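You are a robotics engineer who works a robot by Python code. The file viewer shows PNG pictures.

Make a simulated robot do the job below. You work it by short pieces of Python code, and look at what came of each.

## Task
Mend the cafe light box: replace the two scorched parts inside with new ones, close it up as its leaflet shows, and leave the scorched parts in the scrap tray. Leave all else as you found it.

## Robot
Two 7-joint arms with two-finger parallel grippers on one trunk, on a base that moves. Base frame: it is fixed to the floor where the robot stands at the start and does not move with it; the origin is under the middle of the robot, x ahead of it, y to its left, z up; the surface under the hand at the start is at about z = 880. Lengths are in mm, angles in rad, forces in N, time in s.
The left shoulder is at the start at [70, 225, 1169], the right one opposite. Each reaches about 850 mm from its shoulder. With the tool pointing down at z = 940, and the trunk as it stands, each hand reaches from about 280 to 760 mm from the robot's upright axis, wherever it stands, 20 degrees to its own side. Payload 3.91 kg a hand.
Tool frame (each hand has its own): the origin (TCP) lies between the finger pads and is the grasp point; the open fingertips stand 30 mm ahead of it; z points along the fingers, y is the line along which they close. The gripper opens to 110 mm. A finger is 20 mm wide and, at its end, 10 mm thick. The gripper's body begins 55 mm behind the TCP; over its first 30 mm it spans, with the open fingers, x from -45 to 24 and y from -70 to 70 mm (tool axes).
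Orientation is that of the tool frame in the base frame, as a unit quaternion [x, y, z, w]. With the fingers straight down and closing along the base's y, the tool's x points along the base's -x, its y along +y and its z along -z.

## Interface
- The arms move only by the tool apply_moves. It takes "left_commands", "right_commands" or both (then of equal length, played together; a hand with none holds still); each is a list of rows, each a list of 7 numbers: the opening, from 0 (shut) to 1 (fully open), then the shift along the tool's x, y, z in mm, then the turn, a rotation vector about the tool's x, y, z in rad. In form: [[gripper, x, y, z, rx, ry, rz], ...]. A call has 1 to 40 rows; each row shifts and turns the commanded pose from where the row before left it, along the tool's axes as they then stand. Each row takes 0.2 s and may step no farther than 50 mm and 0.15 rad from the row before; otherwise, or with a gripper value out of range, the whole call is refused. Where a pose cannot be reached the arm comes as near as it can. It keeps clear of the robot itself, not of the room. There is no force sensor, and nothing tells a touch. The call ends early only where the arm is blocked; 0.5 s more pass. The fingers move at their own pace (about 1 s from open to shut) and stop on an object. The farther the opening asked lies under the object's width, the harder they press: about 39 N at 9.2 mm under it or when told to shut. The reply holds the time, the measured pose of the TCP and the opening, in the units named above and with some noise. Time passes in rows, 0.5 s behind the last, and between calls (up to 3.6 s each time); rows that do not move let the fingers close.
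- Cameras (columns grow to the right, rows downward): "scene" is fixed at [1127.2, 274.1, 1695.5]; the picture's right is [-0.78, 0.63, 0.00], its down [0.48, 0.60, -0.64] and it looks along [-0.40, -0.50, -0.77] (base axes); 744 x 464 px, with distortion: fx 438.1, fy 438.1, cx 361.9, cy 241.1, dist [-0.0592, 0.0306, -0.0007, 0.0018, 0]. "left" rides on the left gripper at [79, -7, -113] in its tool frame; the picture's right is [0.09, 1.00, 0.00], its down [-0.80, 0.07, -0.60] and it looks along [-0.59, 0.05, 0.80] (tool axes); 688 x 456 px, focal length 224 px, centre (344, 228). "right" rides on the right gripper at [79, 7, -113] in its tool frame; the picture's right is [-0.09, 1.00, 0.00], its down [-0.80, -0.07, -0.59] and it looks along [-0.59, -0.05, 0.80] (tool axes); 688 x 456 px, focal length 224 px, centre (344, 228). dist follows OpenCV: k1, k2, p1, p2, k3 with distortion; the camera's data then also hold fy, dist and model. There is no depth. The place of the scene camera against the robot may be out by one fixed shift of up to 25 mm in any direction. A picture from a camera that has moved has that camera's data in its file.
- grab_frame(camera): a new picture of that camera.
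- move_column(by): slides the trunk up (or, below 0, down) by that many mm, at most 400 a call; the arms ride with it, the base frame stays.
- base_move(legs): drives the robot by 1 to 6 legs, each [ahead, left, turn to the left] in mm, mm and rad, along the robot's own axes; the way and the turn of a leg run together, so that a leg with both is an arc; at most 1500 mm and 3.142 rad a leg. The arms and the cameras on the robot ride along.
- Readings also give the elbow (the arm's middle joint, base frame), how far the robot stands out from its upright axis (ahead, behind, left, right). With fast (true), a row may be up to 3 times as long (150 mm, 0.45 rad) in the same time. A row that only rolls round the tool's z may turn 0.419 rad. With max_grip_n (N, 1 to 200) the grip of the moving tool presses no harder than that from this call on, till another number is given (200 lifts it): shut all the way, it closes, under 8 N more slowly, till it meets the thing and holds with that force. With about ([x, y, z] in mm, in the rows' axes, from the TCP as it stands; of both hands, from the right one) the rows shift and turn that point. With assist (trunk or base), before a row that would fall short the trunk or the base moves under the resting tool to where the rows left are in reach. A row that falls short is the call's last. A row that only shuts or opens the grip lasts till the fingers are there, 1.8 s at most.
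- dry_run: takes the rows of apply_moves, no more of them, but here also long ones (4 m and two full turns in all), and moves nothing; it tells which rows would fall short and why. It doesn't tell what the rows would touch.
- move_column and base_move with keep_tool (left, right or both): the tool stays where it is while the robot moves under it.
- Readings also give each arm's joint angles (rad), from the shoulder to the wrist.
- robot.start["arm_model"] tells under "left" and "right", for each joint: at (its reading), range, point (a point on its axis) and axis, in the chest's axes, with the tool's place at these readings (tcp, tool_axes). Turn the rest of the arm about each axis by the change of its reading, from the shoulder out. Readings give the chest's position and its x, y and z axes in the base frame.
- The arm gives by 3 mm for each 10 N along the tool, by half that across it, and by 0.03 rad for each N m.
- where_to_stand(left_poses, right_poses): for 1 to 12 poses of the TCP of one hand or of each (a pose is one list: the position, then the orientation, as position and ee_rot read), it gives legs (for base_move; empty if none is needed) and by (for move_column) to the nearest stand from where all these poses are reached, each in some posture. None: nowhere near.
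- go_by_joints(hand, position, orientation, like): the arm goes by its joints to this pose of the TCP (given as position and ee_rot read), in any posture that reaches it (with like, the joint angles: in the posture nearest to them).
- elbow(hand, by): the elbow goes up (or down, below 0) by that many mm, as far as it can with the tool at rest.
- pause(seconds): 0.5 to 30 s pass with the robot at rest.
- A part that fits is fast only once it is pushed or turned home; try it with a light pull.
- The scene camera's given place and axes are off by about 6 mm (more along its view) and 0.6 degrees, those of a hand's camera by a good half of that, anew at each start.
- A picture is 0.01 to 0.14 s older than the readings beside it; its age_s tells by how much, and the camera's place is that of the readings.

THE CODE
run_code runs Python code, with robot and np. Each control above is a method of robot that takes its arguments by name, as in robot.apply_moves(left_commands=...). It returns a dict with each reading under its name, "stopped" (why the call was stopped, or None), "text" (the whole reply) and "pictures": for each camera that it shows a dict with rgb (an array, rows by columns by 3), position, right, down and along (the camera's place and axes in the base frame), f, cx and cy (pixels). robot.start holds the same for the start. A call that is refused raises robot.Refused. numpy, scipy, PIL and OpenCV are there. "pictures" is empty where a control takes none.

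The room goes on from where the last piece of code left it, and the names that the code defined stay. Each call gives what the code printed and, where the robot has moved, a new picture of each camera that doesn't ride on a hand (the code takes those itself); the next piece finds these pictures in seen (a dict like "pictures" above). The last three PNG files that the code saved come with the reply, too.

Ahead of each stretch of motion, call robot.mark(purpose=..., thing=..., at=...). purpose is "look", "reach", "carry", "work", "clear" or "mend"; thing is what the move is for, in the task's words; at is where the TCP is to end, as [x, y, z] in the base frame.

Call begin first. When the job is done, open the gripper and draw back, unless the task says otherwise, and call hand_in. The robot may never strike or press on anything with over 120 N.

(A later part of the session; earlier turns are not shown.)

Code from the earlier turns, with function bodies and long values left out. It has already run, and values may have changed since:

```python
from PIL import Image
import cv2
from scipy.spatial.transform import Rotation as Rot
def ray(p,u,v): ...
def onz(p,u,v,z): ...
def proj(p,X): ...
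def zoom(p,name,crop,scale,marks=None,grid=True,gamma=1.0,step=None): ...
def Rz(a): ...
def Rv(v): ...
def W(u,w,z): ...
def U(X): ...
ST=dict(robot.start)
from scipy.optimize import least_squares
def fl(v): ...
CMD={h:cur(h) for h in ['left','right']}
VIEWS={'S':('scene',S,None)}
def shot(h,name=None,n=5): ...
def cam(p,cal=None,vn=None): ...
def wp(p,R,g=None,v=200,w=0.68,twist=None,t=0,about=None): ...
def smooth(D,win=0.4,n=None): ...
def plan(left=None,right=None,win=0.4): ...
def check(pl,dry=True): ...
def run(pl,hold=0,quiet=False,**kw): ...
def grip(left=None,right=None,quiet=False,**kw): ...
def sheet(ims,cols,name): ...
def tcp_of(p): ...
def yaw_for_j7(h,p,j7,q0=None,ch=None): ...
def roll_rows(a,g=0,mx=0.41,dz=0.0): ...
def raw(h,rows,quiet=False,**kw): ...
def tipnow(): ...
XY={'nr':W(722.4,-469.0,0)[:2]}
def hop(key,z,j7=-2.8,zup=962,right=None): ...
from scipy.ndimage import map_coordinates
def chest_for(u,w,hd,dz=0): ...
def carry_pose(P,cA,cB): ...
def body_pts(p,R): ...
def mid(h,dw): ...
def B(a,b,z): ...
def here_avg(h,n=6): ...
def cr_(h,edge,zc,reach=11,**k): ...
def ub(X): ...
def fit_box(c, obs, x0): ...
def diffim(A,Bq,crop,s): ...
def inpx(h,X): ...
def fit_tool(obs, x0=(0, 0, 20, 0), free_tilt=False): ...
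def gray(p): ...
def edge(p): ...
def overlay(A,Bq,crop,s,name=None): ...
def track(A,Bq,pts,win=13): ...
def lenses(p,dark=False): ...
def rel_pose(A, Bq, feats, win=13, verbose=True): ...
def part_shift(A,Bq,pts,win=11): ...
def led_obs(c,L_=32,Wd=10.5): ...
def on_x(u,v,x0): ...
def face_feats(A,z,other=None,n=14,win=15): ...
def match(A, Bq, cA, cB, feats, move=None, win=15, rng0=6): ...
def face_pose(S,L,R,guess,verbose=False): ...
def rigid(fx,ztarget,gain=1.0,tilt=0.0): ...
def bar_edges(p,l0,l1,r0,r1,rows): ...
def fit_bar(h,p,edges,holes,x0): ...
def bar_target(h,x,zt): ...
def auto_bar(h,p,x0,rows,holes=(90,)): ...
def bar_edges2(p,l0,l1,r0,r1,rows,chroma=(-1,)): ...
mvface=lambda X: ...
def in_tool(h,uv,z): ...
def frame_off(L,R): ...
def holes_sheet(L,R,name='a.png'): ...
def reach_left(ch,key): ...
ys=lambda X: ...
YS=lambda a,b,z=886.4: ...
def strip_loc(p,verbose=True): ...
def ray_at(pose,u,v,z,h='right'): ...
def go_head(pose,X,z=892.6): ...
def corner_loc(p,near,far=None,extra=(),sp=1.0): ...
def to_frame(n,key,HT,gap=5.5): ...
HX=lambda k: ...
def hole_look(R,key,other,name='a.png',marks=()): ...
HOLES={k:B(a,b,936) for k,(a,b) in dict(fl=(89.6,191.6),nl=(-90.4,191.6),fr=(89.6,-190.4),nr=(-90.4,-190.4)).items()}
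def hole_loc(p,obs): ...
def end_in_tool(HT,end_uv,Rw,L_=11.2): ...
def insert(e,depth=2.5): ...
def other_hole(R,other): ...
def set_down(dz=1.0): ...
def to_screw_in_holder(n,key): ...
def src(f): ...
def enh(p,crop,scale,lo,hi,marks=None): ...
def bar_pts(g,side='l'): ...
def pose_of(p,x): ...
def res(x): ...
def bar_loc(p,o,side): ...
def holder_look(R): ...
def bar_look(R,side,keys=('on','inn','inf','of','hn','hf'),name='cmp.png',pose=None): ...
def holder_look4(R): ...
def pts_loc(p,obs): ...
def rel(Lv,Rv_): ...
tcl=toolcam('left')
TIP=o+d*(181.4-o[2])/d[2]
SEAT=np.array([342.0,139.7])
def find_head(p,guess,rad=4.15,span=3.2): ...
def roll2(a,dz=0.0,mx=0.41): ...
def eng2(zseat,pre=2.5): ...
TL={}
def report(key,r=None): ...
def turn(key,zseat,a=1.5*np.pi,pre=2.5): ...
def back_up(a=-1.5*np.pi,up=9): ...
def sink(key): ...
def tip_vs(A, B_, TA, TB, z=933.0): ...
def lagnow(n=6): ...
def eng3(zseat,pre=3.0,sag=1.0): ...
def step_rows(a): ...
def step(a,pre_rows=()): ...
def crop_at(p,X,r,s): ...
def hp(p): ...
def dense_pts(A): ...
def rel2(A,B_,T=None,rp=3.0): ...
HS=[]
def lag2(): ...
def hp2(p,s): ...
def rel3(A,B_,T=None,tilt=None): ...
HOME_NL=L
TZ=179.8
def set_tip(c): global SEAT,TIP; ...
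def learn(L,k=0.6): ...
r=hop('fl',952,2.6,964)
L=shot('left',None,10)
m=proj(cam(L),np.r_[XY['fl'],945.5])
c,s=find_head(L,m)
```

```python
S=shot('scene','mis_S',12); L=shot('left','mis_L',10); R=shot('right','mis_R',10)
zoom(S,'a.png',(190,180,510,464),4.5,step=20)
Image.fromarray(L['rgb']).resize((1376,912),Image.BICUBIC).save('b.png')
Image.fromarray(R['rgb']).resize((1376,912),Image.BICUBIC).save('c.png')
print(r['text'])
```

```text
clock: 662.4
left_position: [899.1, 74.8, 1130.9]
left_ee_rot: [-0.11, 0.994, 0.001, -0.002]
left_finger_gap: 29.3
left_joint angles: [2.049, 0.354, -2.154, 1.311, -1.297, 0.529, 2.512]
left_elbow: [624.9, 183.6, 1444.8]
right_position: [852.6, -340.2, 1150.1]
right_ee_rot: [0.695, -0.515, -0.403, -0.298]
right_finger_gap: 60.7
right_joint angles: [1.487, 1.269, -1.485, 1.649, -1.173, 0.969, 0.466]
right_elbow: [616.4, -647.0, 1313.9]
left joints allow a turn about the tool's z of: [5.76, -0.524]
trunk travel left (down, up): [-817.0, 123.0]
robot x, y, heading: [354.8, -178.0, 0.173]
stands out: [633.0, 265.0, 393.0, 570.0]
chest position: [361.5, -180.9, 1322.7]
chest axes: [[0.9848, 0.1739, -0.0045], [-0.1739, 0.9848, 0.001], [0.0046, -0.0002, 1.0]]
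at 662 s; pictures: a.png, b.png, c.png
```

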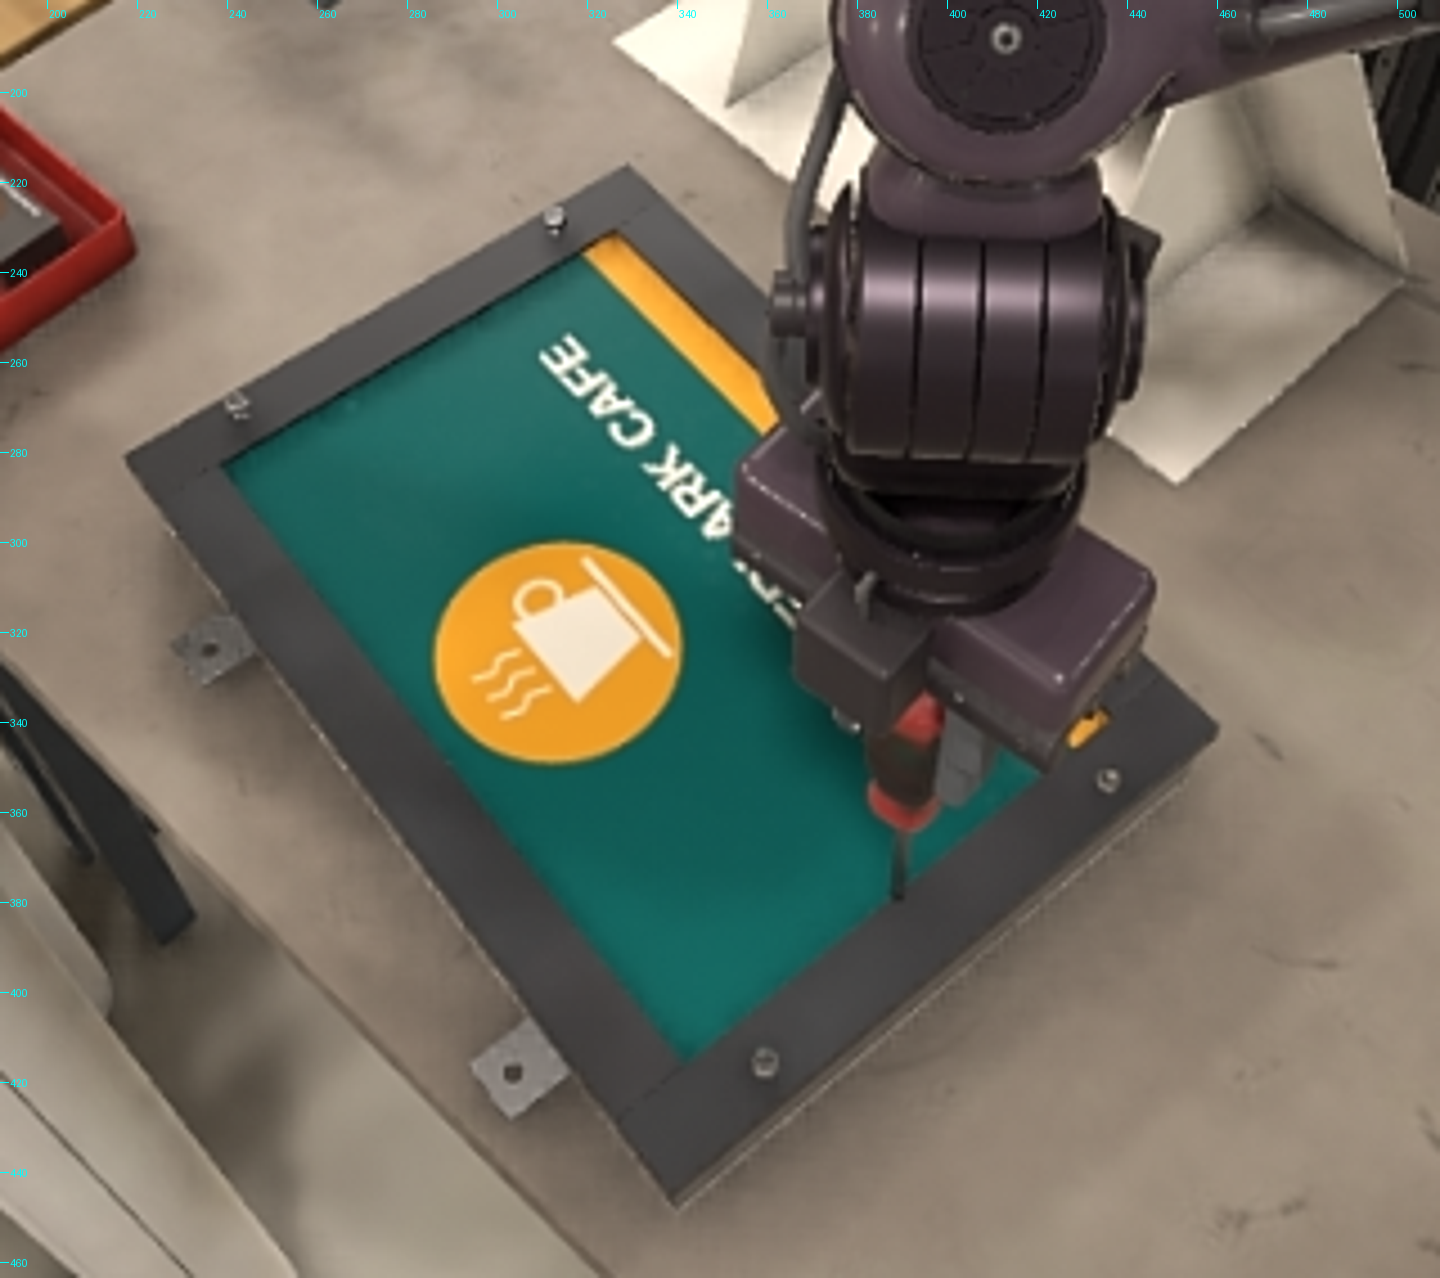

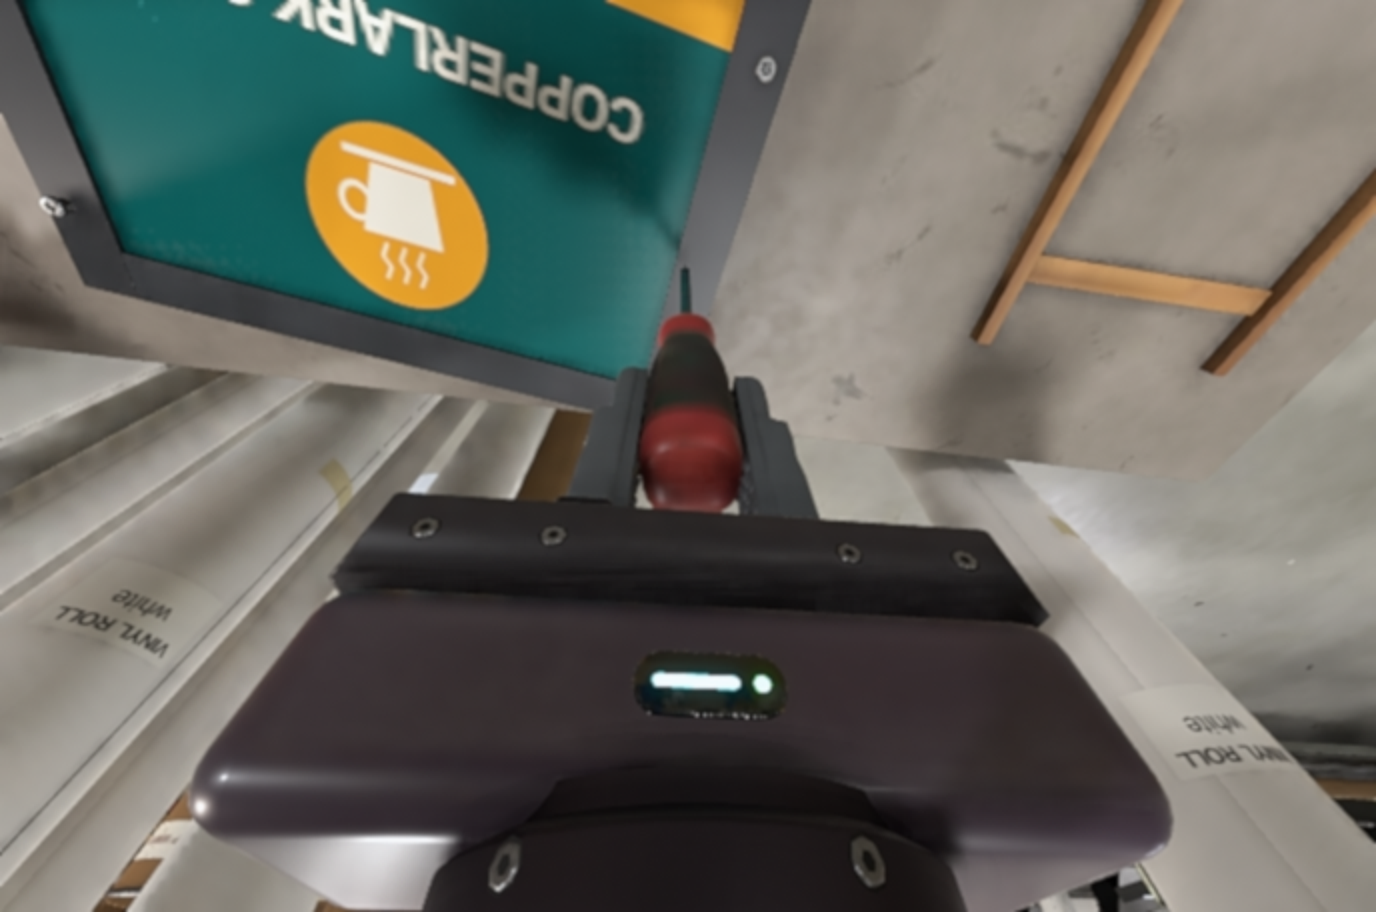

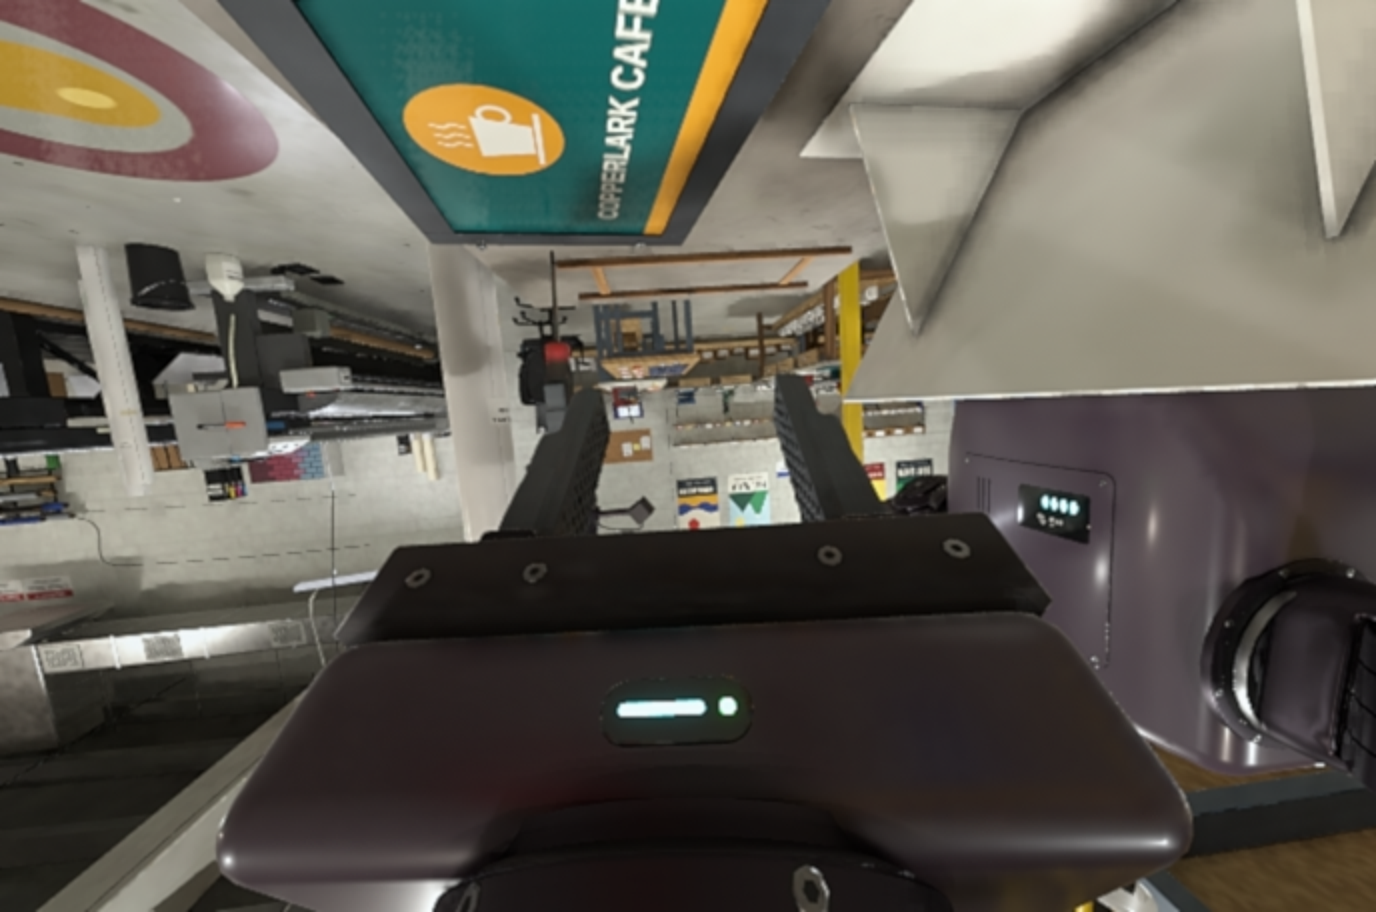

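```python
cs=cam(S)
px=dict(nr=(312.5,228.3),fr=(242.2,269.6),fl=(359.5,415.5),nl=(435.6,352.6)); zz=dict(nr=944,fr=944,fl=944,nl=939)
S0_=VIEWS['S']
for k in px: print(k,U(onz(cs,*px[k],zz[k])).round(1),'was',U(HOLES[k]).round(1))
print('orig check nl',U(onz(cam(S0_),445.3,318,939)),'fl',U(onz(cam(S0_),387,387.5,939)))
cl=cam(L)
sheet([zoom(L,None,(368,20,398,50),16,step=5,gamma=0.8),zoom(L,None,(12,88,42,118),16,step=5,gamma=0.8),zoom(R,None,(306,108,336,138),16,step=5,gamma=0.8),zoom(R,None,(226,108,256,138),16,step=5,gamma=0.8)],4,'a.png')
sheet([zoom(v,None,(304,124,384,264),6.5,step=10,gamma=0.7) for v in [HOME_NL,L]],2,'b.png')
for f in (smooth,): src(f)
```

```text
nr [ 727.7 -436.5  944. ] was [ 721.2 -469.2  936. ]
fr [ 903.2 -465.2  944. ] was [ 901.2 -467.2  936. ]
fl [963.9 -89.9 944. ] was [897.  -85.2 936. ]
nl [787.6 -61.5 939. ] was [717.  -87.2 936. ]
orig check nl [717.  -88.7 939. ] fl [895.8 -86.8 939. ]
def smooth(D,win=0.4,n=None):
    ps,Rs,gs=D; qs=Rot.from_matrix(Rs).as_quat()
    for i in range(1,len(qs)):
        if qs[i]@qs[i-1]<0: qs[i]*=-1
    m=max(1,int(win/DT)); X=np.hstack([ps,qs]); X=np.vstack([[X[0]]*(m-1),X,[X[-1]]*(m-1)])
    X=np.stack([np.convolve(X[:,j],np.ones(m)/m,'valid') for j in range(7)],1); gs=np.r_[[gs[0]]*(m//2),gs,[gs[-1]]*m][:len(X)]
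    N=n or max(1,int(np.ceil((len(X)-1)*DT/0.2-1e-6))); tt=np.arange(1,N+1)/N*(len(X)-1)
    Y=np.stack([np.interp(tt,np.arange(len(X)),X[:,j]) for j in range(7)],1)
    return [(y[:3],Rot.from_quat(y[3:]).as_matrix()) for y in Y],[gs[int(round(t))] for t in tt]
at 662 s; pictures: a.png, b.png
```

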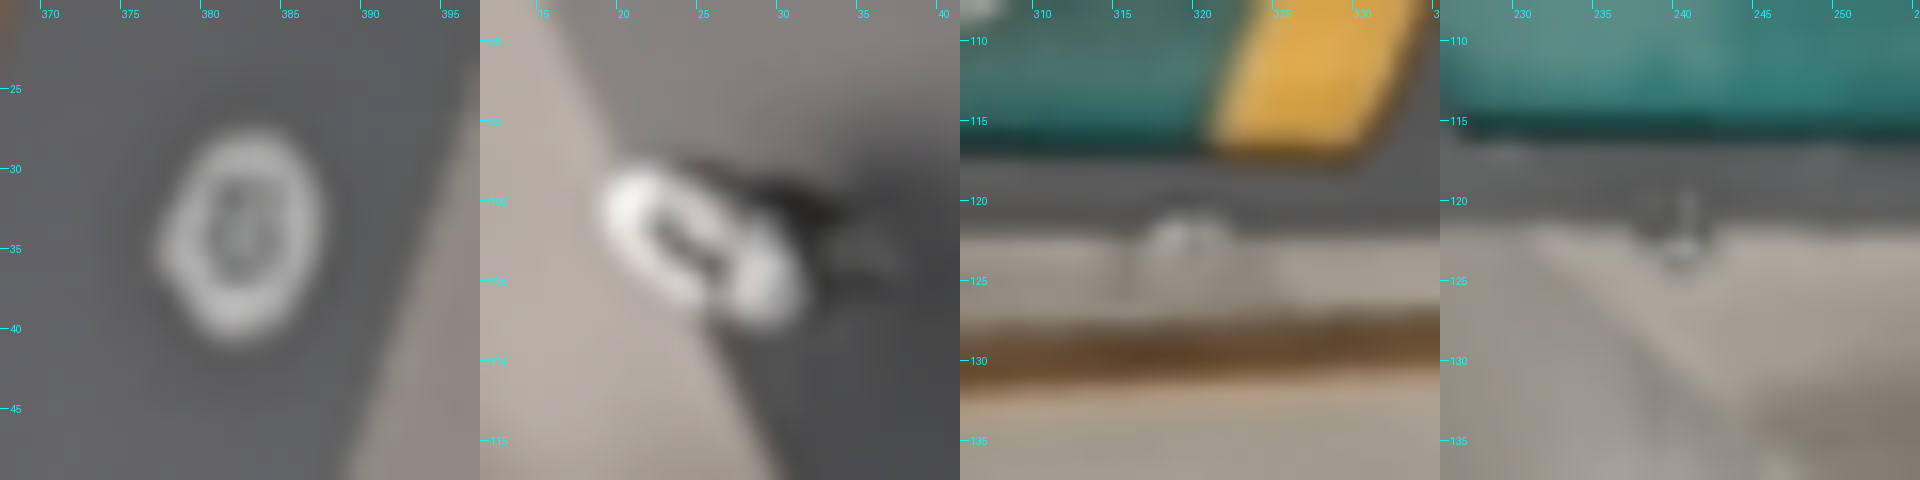

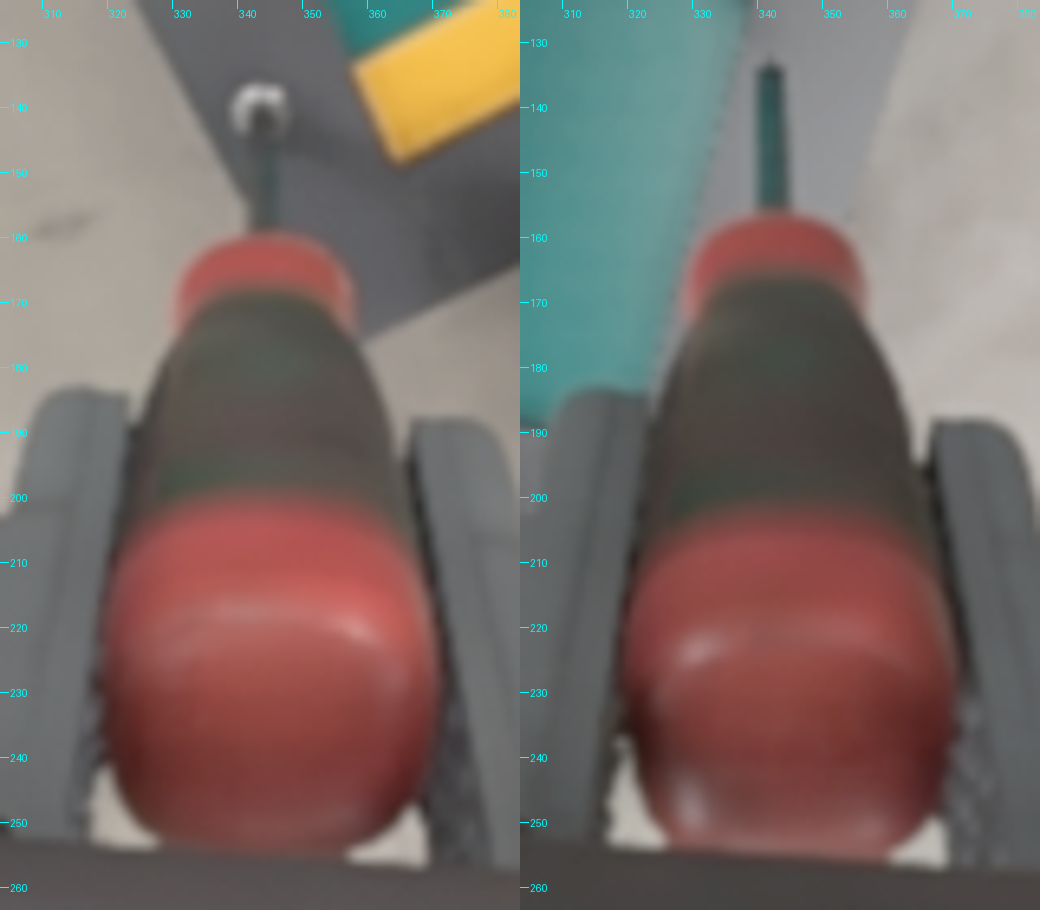

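```python
HOLES_ORIG={k:v.copy() for k,v in HOLES.items()}; XY_ORIG={k:np.array(v).copy() for k,v in XY.items()}
def fit_box(obs):
    ks=[k for k,_ in obs]; A_=np.array([HOLES_ORIG[k][:2] for k in ks]); B_=np.array([v[:2] for _,v in obs]); c=np.mean([v[:2] for v in HOLES_ORIG.values()],0)
    f=lambda x,P:(P-c)@Rz(x[2])[:2,:2].T+c+x[:2]
    s=least_squares(lambda x:(f(x,A_)-B_).ravel(),np.zeros(3)); print('shift',U(np.r_[s.x[:2],0]).round(1),'turn deg',np.degrees(s.x[2]).round(2),'res',np.abs(s.fun).max().round(1))
    return {k:np.r_[f(s.x,HOLES_ORIG[k][:2]),936] for k in HOLES_ORIG}
obs=[(k,onz(cs,*px[k],zz[k])+W(0.6,1.5,0)) for k in px]+[('nl',onz(cl,382.6,34.2,940.4)),('fr',onz(cl,24.3,103.0,945.3))]
print([(k,U(v).round(1)) for k,v in obs[4:]])
HOLES=fit_box(obs); XY={k:v[:2].copy() for k,v in HOLES.items()}; print({k:U(v).round(1) for k,v in HOLES.items()})
set_tip((342.1,133.6)); print(TIP)
tgt=np.r_[onz(cl,382.6,34.2,940.4)[:2],948]; Rl_,tw=yaw_for_j7('left',tgt+[0,0,TZ],2.3); print(tw)
p,R_=CMD['left']
pl=plan(left=[wp(tgt+[0,0,5]-Rl_@TIP,Rl_,twist=tw,v=140,about=TIP),wp(tgt-Rl_@TIP,Rl_,v=40)]); check(pl)
robot.mark(purpose='mend',thing='screw',at=fl(np.r_[tgt[:2],938+TZ]))
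run(pl)
L=shot('left',None,10); c,s=find_head(L,proj(tcl,TIP+[0,0,7])); print(c,s,U(tipnow()))
zoom(L,'a.png',(323,112,365,160),18,[c,proj(tcl,TIP)],step=5)
```

```text
[('nl', array([790.9, -58.9, 940.4])), ('fr', array([ 905.9, -463.2,  945.3]))]
shift [37.9 15.7  0. ] turn deg -9.85 res 2.3
{'fl': array([966.4, -87.4, 936. ]), 'nl': array([788.7, -58.6, 936. ]), 'fr': array([ 905.2, -464.5,  936. ]), 'nr': array([ 727.5, -435.6,  936. ])}
[  8.2  -2.8 179.8]
0.43119168590112134
left n=7 err [0. 0.] minclear [212.4 161.9]  2.19  0.64 -2.16  1.84 -1.26  0.41  2.30 elbow [ 607.  149. 1458.] clear arm 213 hand 162
every row is in reach
left at [ 800.9  -60.9 1124.9] off [ 1.3 -1.4 -2.9] rot [4.3 2.6 0.1] read [-0.3 -0.8  0.7] gap 29.3 q 2.19 0.63 -2.17 1.83 -1.25 0.42 2.30 clear [214. 162.]
[342.9 129.8] 9.438807185949809 [791.8 -59.5 945.1]
at 664 s; pictures: scene, a.png
```

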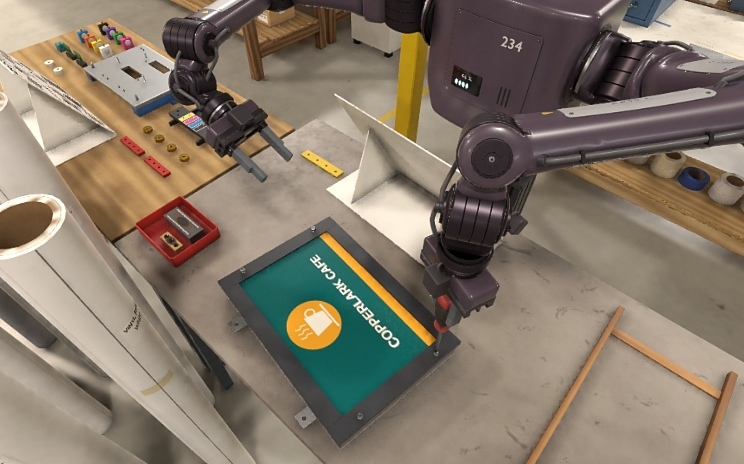

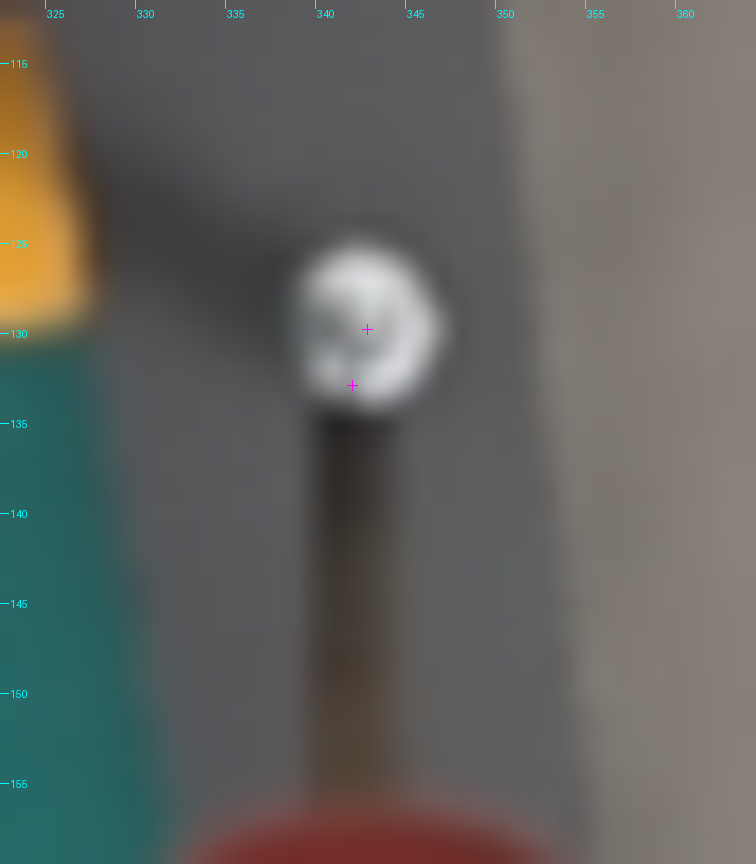

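```python
o,d=ray(tcl,342.8,129.7); X=o+d*(TIP[2]+5.7-o[2])/d[2]; dx,dy=(X-TIP)[:2]; print(dx,dy)
rows=[[0,float(dx),float(dy),2.5,0,0,0],[0,0,0,3.5,0,0,0],[0,0,0,3.5,0,0,0]]
HS=[]; lg=step(0.78,rows)
zoom(HS[-1],'a.png',(323,112,365,160),18,[SEAT],step=5)
```

```text
2.5268744136620995 0.6405267928477851
Traceback (most recent call last):
  File "code272", line 3, in <module>
    HS=[]; lg=step(0.78,rows)
              ~~~~^^^^^^^^^^^
  File "code258", line 21, in step
    r=raw('left',list(pre_rows)+step_rows(a),quiet=True); L=shot('left',None,6); HS.append(L)
  File "code32", line 7, in raw
    r=upd(robot.apply_moves(**{h+'_commands':rows},**kw)); p,R=CMD[h]
          ~~~~~~~~~~~~~~~~~^^^^^^^^^^^^^^^^^^^^^^^^^^^^^
Refused: row 4 steps farther than a row can; nothing moved
at 664 s; pictures: scene
```

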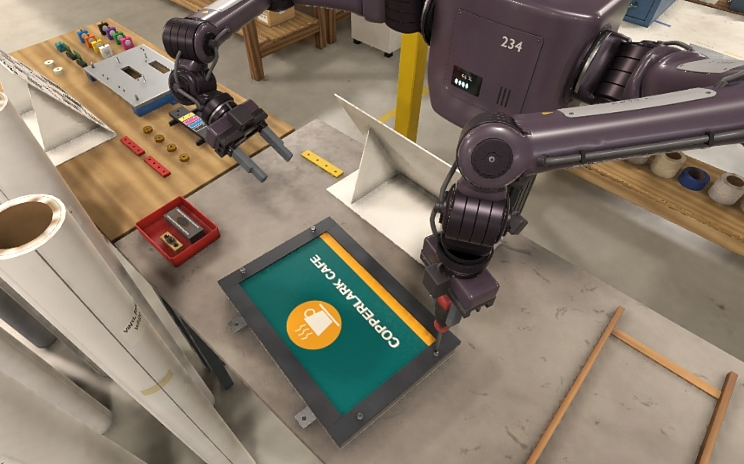

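```python
def step_rows(a):
    mx=0.27 if np.linalg.norm(TIP[:2])<2.4 else 0.145
    n=int(np.ceil(abs(a)/mx)); rows=[]
    for _ in range(n):
        s=TIP-Rz(a/n)@TIP; rows.append([0,float(s[0]),float(s[1]),a/n/(2*np.pi)*0.9,0,0,a/n])
    return rows
HS=[]; lg=step(0.58,rows)
zoom(HS[-1],'a.png',(323,112,365,160),18,[SEAT],step=5)
```

```text
lag -0.014 (0.000) z 937.8 (0.0) cmd 938.4 j7 1.77 gap 29.3 [342.5 132.6]
at 666 s; pictures: scene, a.png
```

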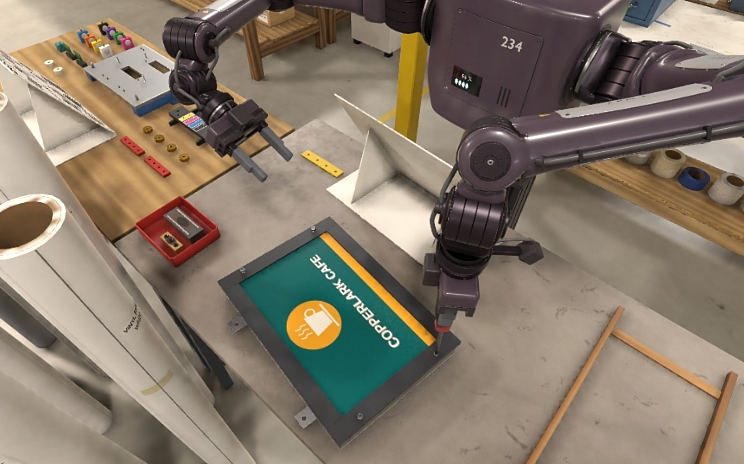

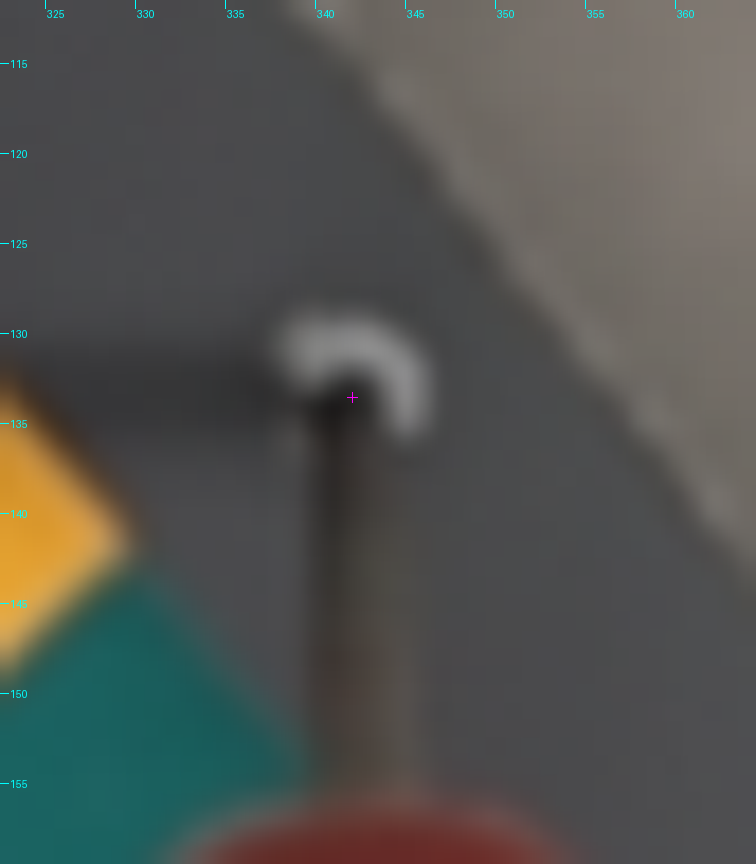

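```python
r=raw('left',[[0,0,0,0,0,0,-0.02],[0,0,0,0,0,0,0],[0,2.2,-0.7,0,0,0,0],[0,2.4,-0.8,0,0,0,0],[0,2.4,-0.8,0,0,0,0],[0,2.0,-0.5,0,0,0,0]],max_grip_n=8)
L=shot('left',None,8); print(lagnow(1),find_head(L,(343.5,139.5),span=3.0))
sheet([zoom(v,None,(314,120,374,260),6,[(343.7,140.3)],step=10,gamma=0.7) for v in [HOME_NL,HS[-1],L]],3,'a.png')
```

```text
left at [ 790.1  -59.6 1118. ] off [ 1.8 -2.8 -0.2] rot [-3.  -1.3  0.8] read [ 0.4 -0.2  0.5] gap 29.3 q 2.23 0.64 -2.23 1.89 -1.18 0.42 1.78 clear [202. 147.]
(np.float64(-0.0007781306851929193), np.float64(0.0), np.float64(938.224020786683), np.float64(0.0)) (array([344.1, 139. ]), np.float64(6.927258384208283))
at 668 s; pictures: scene, a.png
```

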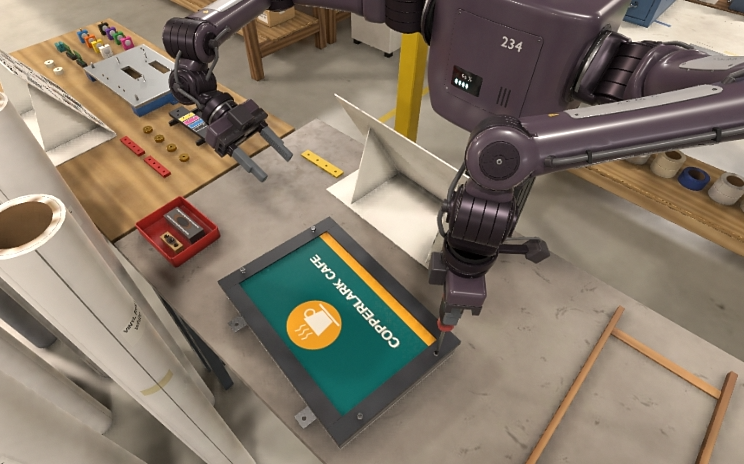

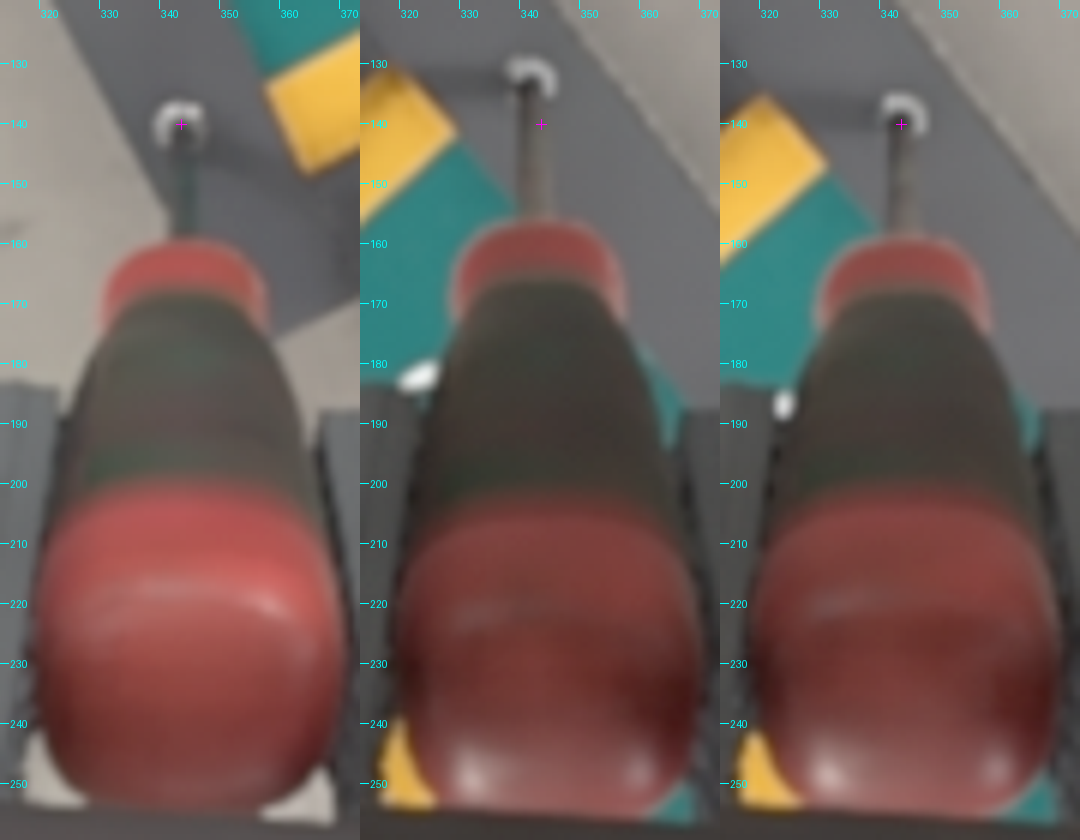

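```python
r=raw('left',[[0,1.3,0,0,0,0,0]],quiet=True)
grip(left=0,max_grip_n=200)
L=shot('left',None,8); c,s=find_head(L,(343.8,139.8),span=2.0); set_tip(c); print(c,s,TIP)
def finish(first=(),limit=None,gap0=None,big=np.pi/4):
    # turn on in shorter and shorter steps until the screw stops
    gap0=gap0 or ST['left_finger_gap']; limit=limit or ST['left_joint angles'][6]+2.75; done=0; lg=lagnow(1)[0] if not len(first) else 0
    while done<limit-0.05:
        a=min(big if lg>-0.011 else 0.4 if lg>-0.021 else 0.2,limit-done)
        lg=step(a,first); first=(); done+=a
        if lg<-0.034 or ST['left_finger_gap']-gap0>0.35: return True,done
    return False,done
HS=[]; lg=step(0.3,[[0,0,0,1.2,0,0,0]])
print(finish(big=0.4,limit=2.4) if lg>-0.034 else 'home')
sheet([zoom(v,None,(314,120,374,260),6,[(343.7,140.3)],step=10,gamma=0.7) for v in [L]+HS[-2:]],3,'a.png')
```

```text
left at [ 788.3  -57.4 1117.1] off [ 0.8 -1.6 -1.1] rot [-2.   0.3 -0.8] read [ 0.4 -0.5  1.6] gap 28.8 q 2.24 0.65 -2.23 1.89 -1.19 0.42 1.78 clear [203. 148.]
[343.6 141.7] 6.578756835225737 [ -1.3  -0.1 179.8]
lag -0.014 (0.000) z 938.4 (0.0) cmd 937.2 j7 1.49 gap 28.8 [344.2 141.9]
lag -0.025 (0.000) z 938.2 (0.0) cmd 937.1 j7 1.10 gap 28.8 [344.2 141.6]
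lag -0.025 (0.000) z 938.0 (0.0) cmd 937.1 j7 0.90 gap 28.8 [344.2 141.9]
lag -0.028 (0.000) z 936.6 (0.0) cmd 937.1 j7 0.71 gap 28.8 [344.2 141.7]
lag -0.024 (0.000) z 938.0 (0.0) cmd 937.0 j7 0.50 gap 28.8 [344.2 142.1]
lag -0.024 (0.000) z 937.5 (0.0) cmd 937.0 j7 0.30 gap 28.8 [343.  142.1]
lag -0.041 (0.000) z 937.3 (0.0) cmd 937.0 j7 0.12 gap 29.1 [343.  142.1]
(True, 1.4)
at 673 s; pictures: scene, a.png
```

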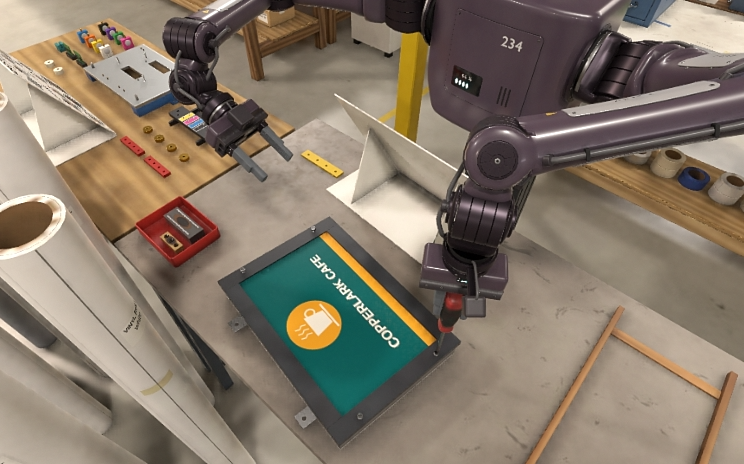

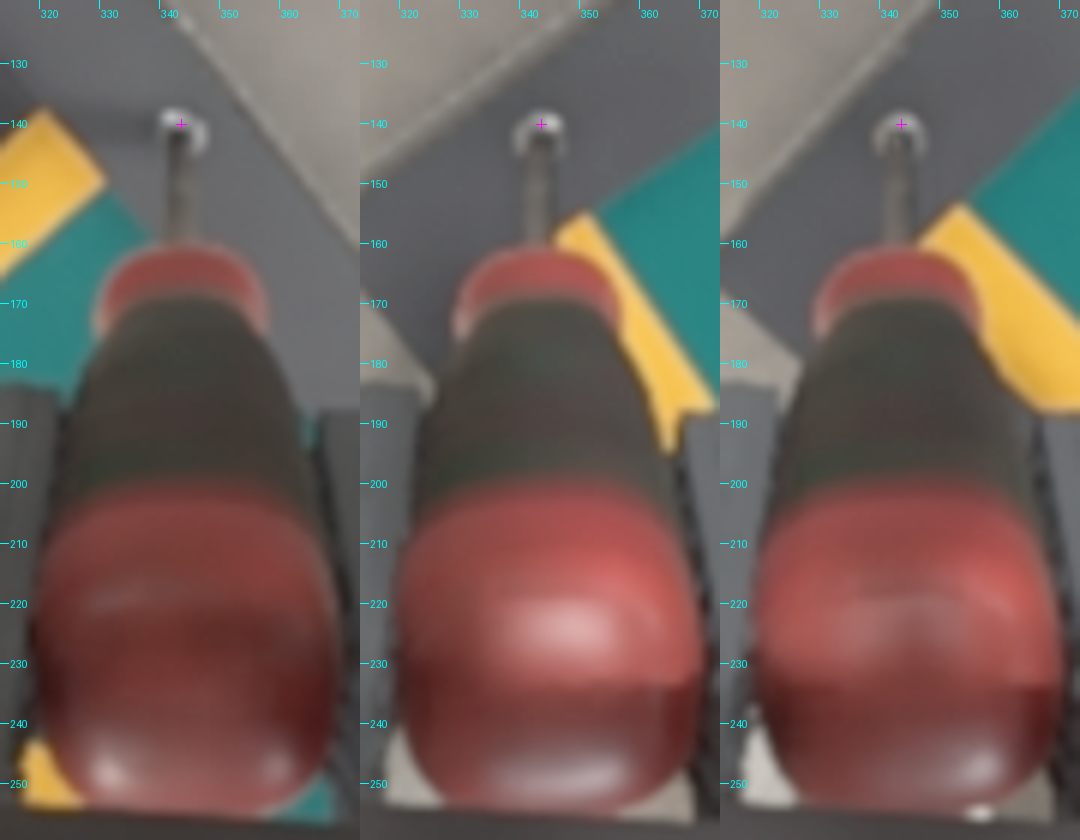

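```python
Ltight=HS[-1]; set_tip((343.5,141.9))
r=raw('left',[[0,0,0,-1.8,0,0,-0.03],[0,0,0,-1.2,0,0,-0.035]],quiet=True)
L=shot('left',None,8); print(lagnow(1),lag2(),ST['left_finger_gap'])
def rel4(A,B_):
    # like rel2, but starting from the read turn between the two pictures
    X,va=dense_pts(A); gB=hp(B_); pA,RA=tcp_of(A); pB,RB_=tcp_of(B_); tA=pA+RA@TIP; x0=np.r_[(pB+RB_@TIP)-tA,Rot.from_matrix(RB_@RA.T).as_rotvec()*1e3]; x=x0.copy()
    uvA=proj(tcl,(X-pA)@RA)
    for sg in (2.2,0.9):
        gA,gB=hp2(A,sg),hp2(B_,sg); va=np.stack([map_coordinates(gA[...,k],[uvA[:,1],uvA[:,0]],order=1) for k in range(3)],1)
        def f(x):
            R=Rv(x[3:]*1e-3)@RA; p=tA+x[:3]-R@TIP; uv=proj(tcl,(X-p)@R)
            return np.r_[np.concatenate([map_coordinates(gB[...,k],[uv[:,1],uv[:,0]],order=1,mode='nearest')-va[:,k] for k in range(3)])/4,(x[3:]-x0[3:])/3]
        s=least_squares(f,x,loss='soft_l1',x_scale=[1,1,1,3,3,3],jac=lambda x:np.stack([(f(x+e*0.15)-f(x-e*0.15))/0.3 for e in np.eye(6)],1),max_nfev=20); x=s.x
    return x.round(2).tolist(),round(np.sqrt(np.mean(s.fun**2))*4,1)
print(rel4(Ltight,L))
```

```text
(np.float64(0.005482912127237004), np.float64(0.0), np.float64(937.181583521489), np.float64(0.0)) (np.float64(0.0071), np.float64(0.0055), np.float64(0.0042)) 29.1
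([-0.05, 0.02, -0.0, -1.46, -1.18, 17.25], np.float64(1.8))
at 674 s; pictures: scene
```

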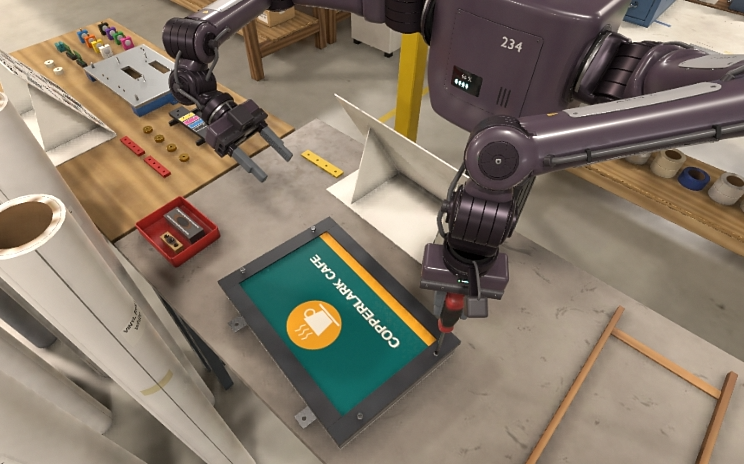

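```python
S1=shot('scene',None,10)
r=raw('left',[[0,0,0,-1.5,0,0,0.002],[0,0,0,-1.5,0,0,0.002]],quiet=True)
L=shot('left',None,8); print(lagnow(1),rel4(Ltight,L))
S2=shot('scene',None,10)
def box_shift(S1,S2,X,r=14):
    u,v=proj(cam(S1),X).round().astype(int); a=gray(S1)[v-r:v+r,u-r:u+r]; b=gray(S2)[v-r:v+r,u-r:u+r]
    H=np.eye(2,3,dtype=np.float32); cc,H=cv2.findTransformECC(a,b,H,cv2.MOTION_TRANSLATION,(3,50,1e-6),None,1); return H[:,2].round(2).tolist()
print(box_shift(S1,S2,HOLES['fl']))
```

```text
(np.float64(0.001303157374603484), np.float64(0.0), np.float64(941.2003336303605), np.float64(0.0)) ([-1.47, -0.23, 3.62, -1.46, 1.99, 18.08], np.float64(1.6))
[0.019999999552965164, -0.009999999776482582]
at 675 s; pictures: scene
```

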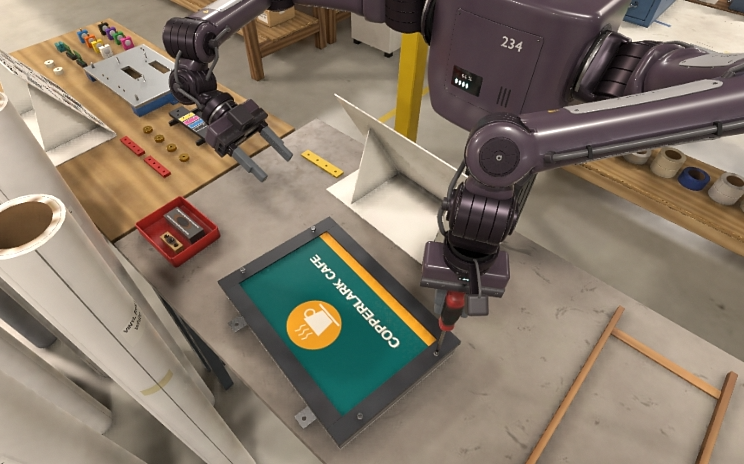

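```python
robot.mark(purpose='carry',thing='screwdriver',at=fl(np.r_[XY['fl'],953+TZ]))
XY['fl']=(HOLES['fl']+W(1.0,0,0))[:2]
r=hop('fl',953,2.6,962)
L=shot('left',None,10); m=proj(cam(L),np.r_[XY['fl'],945.5]); c,s=find_head(L,m); print(m,c,s)
zoom(L,'a.png',(323,118,365,166),18,[c,proj(tcl,TIP)],step=5)
```

```text
left n=13 err [0. 0.] minclear [186.3 175.9]  1.86  0.10 -2.13  0.69 -1.46  0.59  2.36 elbow [ 684.   -5. 1399.] clear arm 186 hand 291
every row is in reach
left at [ 966.9  -88.  1130.7] off [ 1.1 -0.4 -2.1] rot [ 0.4  0.9 -2.1] read [-1.9  0.3  0.2] gap 29.1 q 1.92 0.10 -2.26 0.78 -1.36 0.70 2.45 clear [192. 293.]
tip [968.3 -87.8 950.9] [5.76, -0.524]
[344.  139.4] [343.9 140.1] 10.797953649215007
at 679 s; pictures: scene, a.png
```

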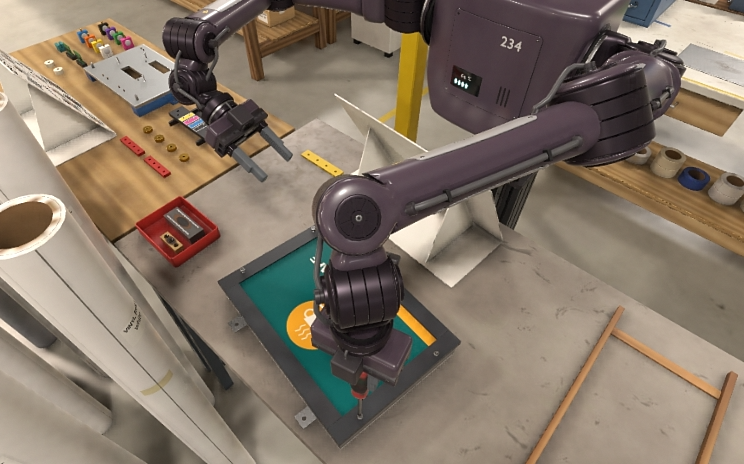

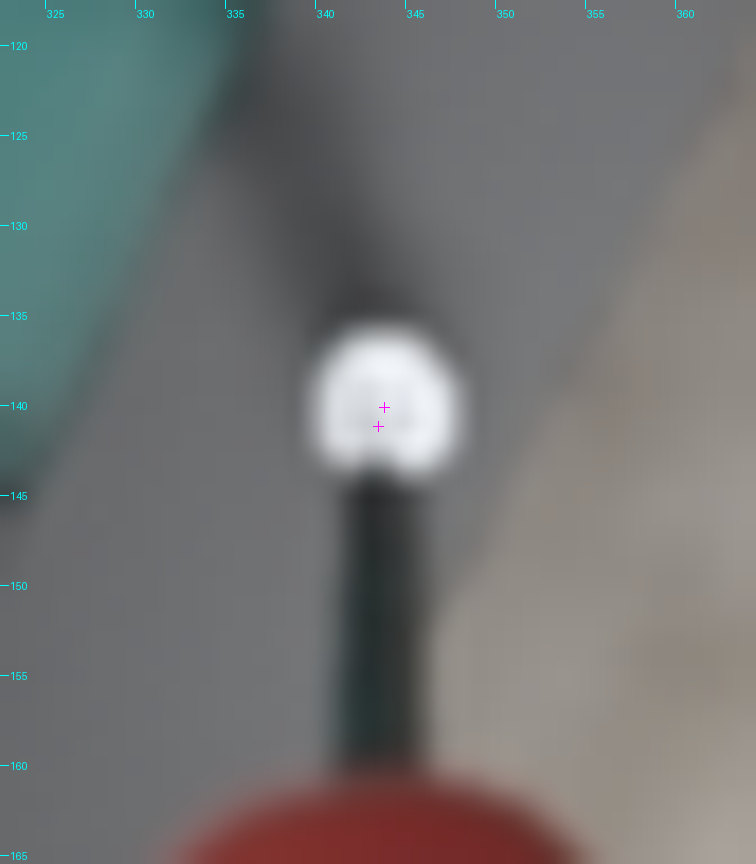

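```python
def roll2(a,dz=0.0,mx=0.41):
    rows=roll_rows(a,0,mx,dz)
    for r in rows:
        s=TIP-Rz(r[6])@TIP; n=np.linalg.norm(s); s=s*min(1,0.9/max(n,1e-9)); r[1],r[2]=float(s[0]),float(s[1])
    return rows
def back_up(lag=0.0,a=-1.5*np.pi,up=9):
    b=min(1.45*lag,0) if lag<-0.008 else 0.0
    return raw('left',[[0,0,0,-3,0,0,b],[0,0,0,-(up-3),0,0,0]]+roll2(a-b),quiet=True)
def turn(key,zseat,a=1.5*np.pi,pre=2.2):
    r=raw('left',eng3(zseat,pre,1.4)+roll2(a,a/(2*np.pi)),quiet=True); ok,t,L=report(key); lag=lagnow(1)[0]; s=None
    if len(TL[key])>1:
        x,e_=rel4(TL[key][-2],L); s=-x[2]; print('      sank %.2f'%s,x[:2],e_,'TIP',TIP.round(1))
    learn(L); return ok,s,lag
robot.mark(purpose='work',thing='screw',at=fl(np.r_[XY['fl'],938+TZ]))
z=943.2; ok,s,lag=turn('fl',z)
for i in range(2):
    if not ok or lag<-0.012: break
    z-=0.72; back_up(lag); ok,s,lag=turn('fl',z)
zoom(TL['fl'][-1],'a.png',(323,118,365,166),18,[SEAT],step=5)
```

```text
aim -0.2 0.7 down 10.6 fl 1 tip [966.6, -86.3, 942.3] defl 0.6 lag -0.001 j7 -2.13 gap 29.1 seated [343.  142.6]
  aim 0.8 -1.0 down 9.0 fl 2 tip [966.8, -87.2, 942.0] defl 1.0 lag 0.005 j7 -2.13 gap 29.1 seated [342.6 143. ]
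      sank 0.65 [-0.12, -0.03] 1.5 TIP [ -2.1  -0.5 179.8]
  aim 0.3 1.0 down 9.0 fl 3 tip [964.9, -85.7, 943.2] defl 3.0 lag -0.006 j7 -2.10 gap 29.1 NOT seated [342.3 140.3]
      sank -2.20 [-2.24, 1.23] 1.8 TIP [ -2.7  -0.9 179.8]
at 696 s; pictures: scene, a.png
```

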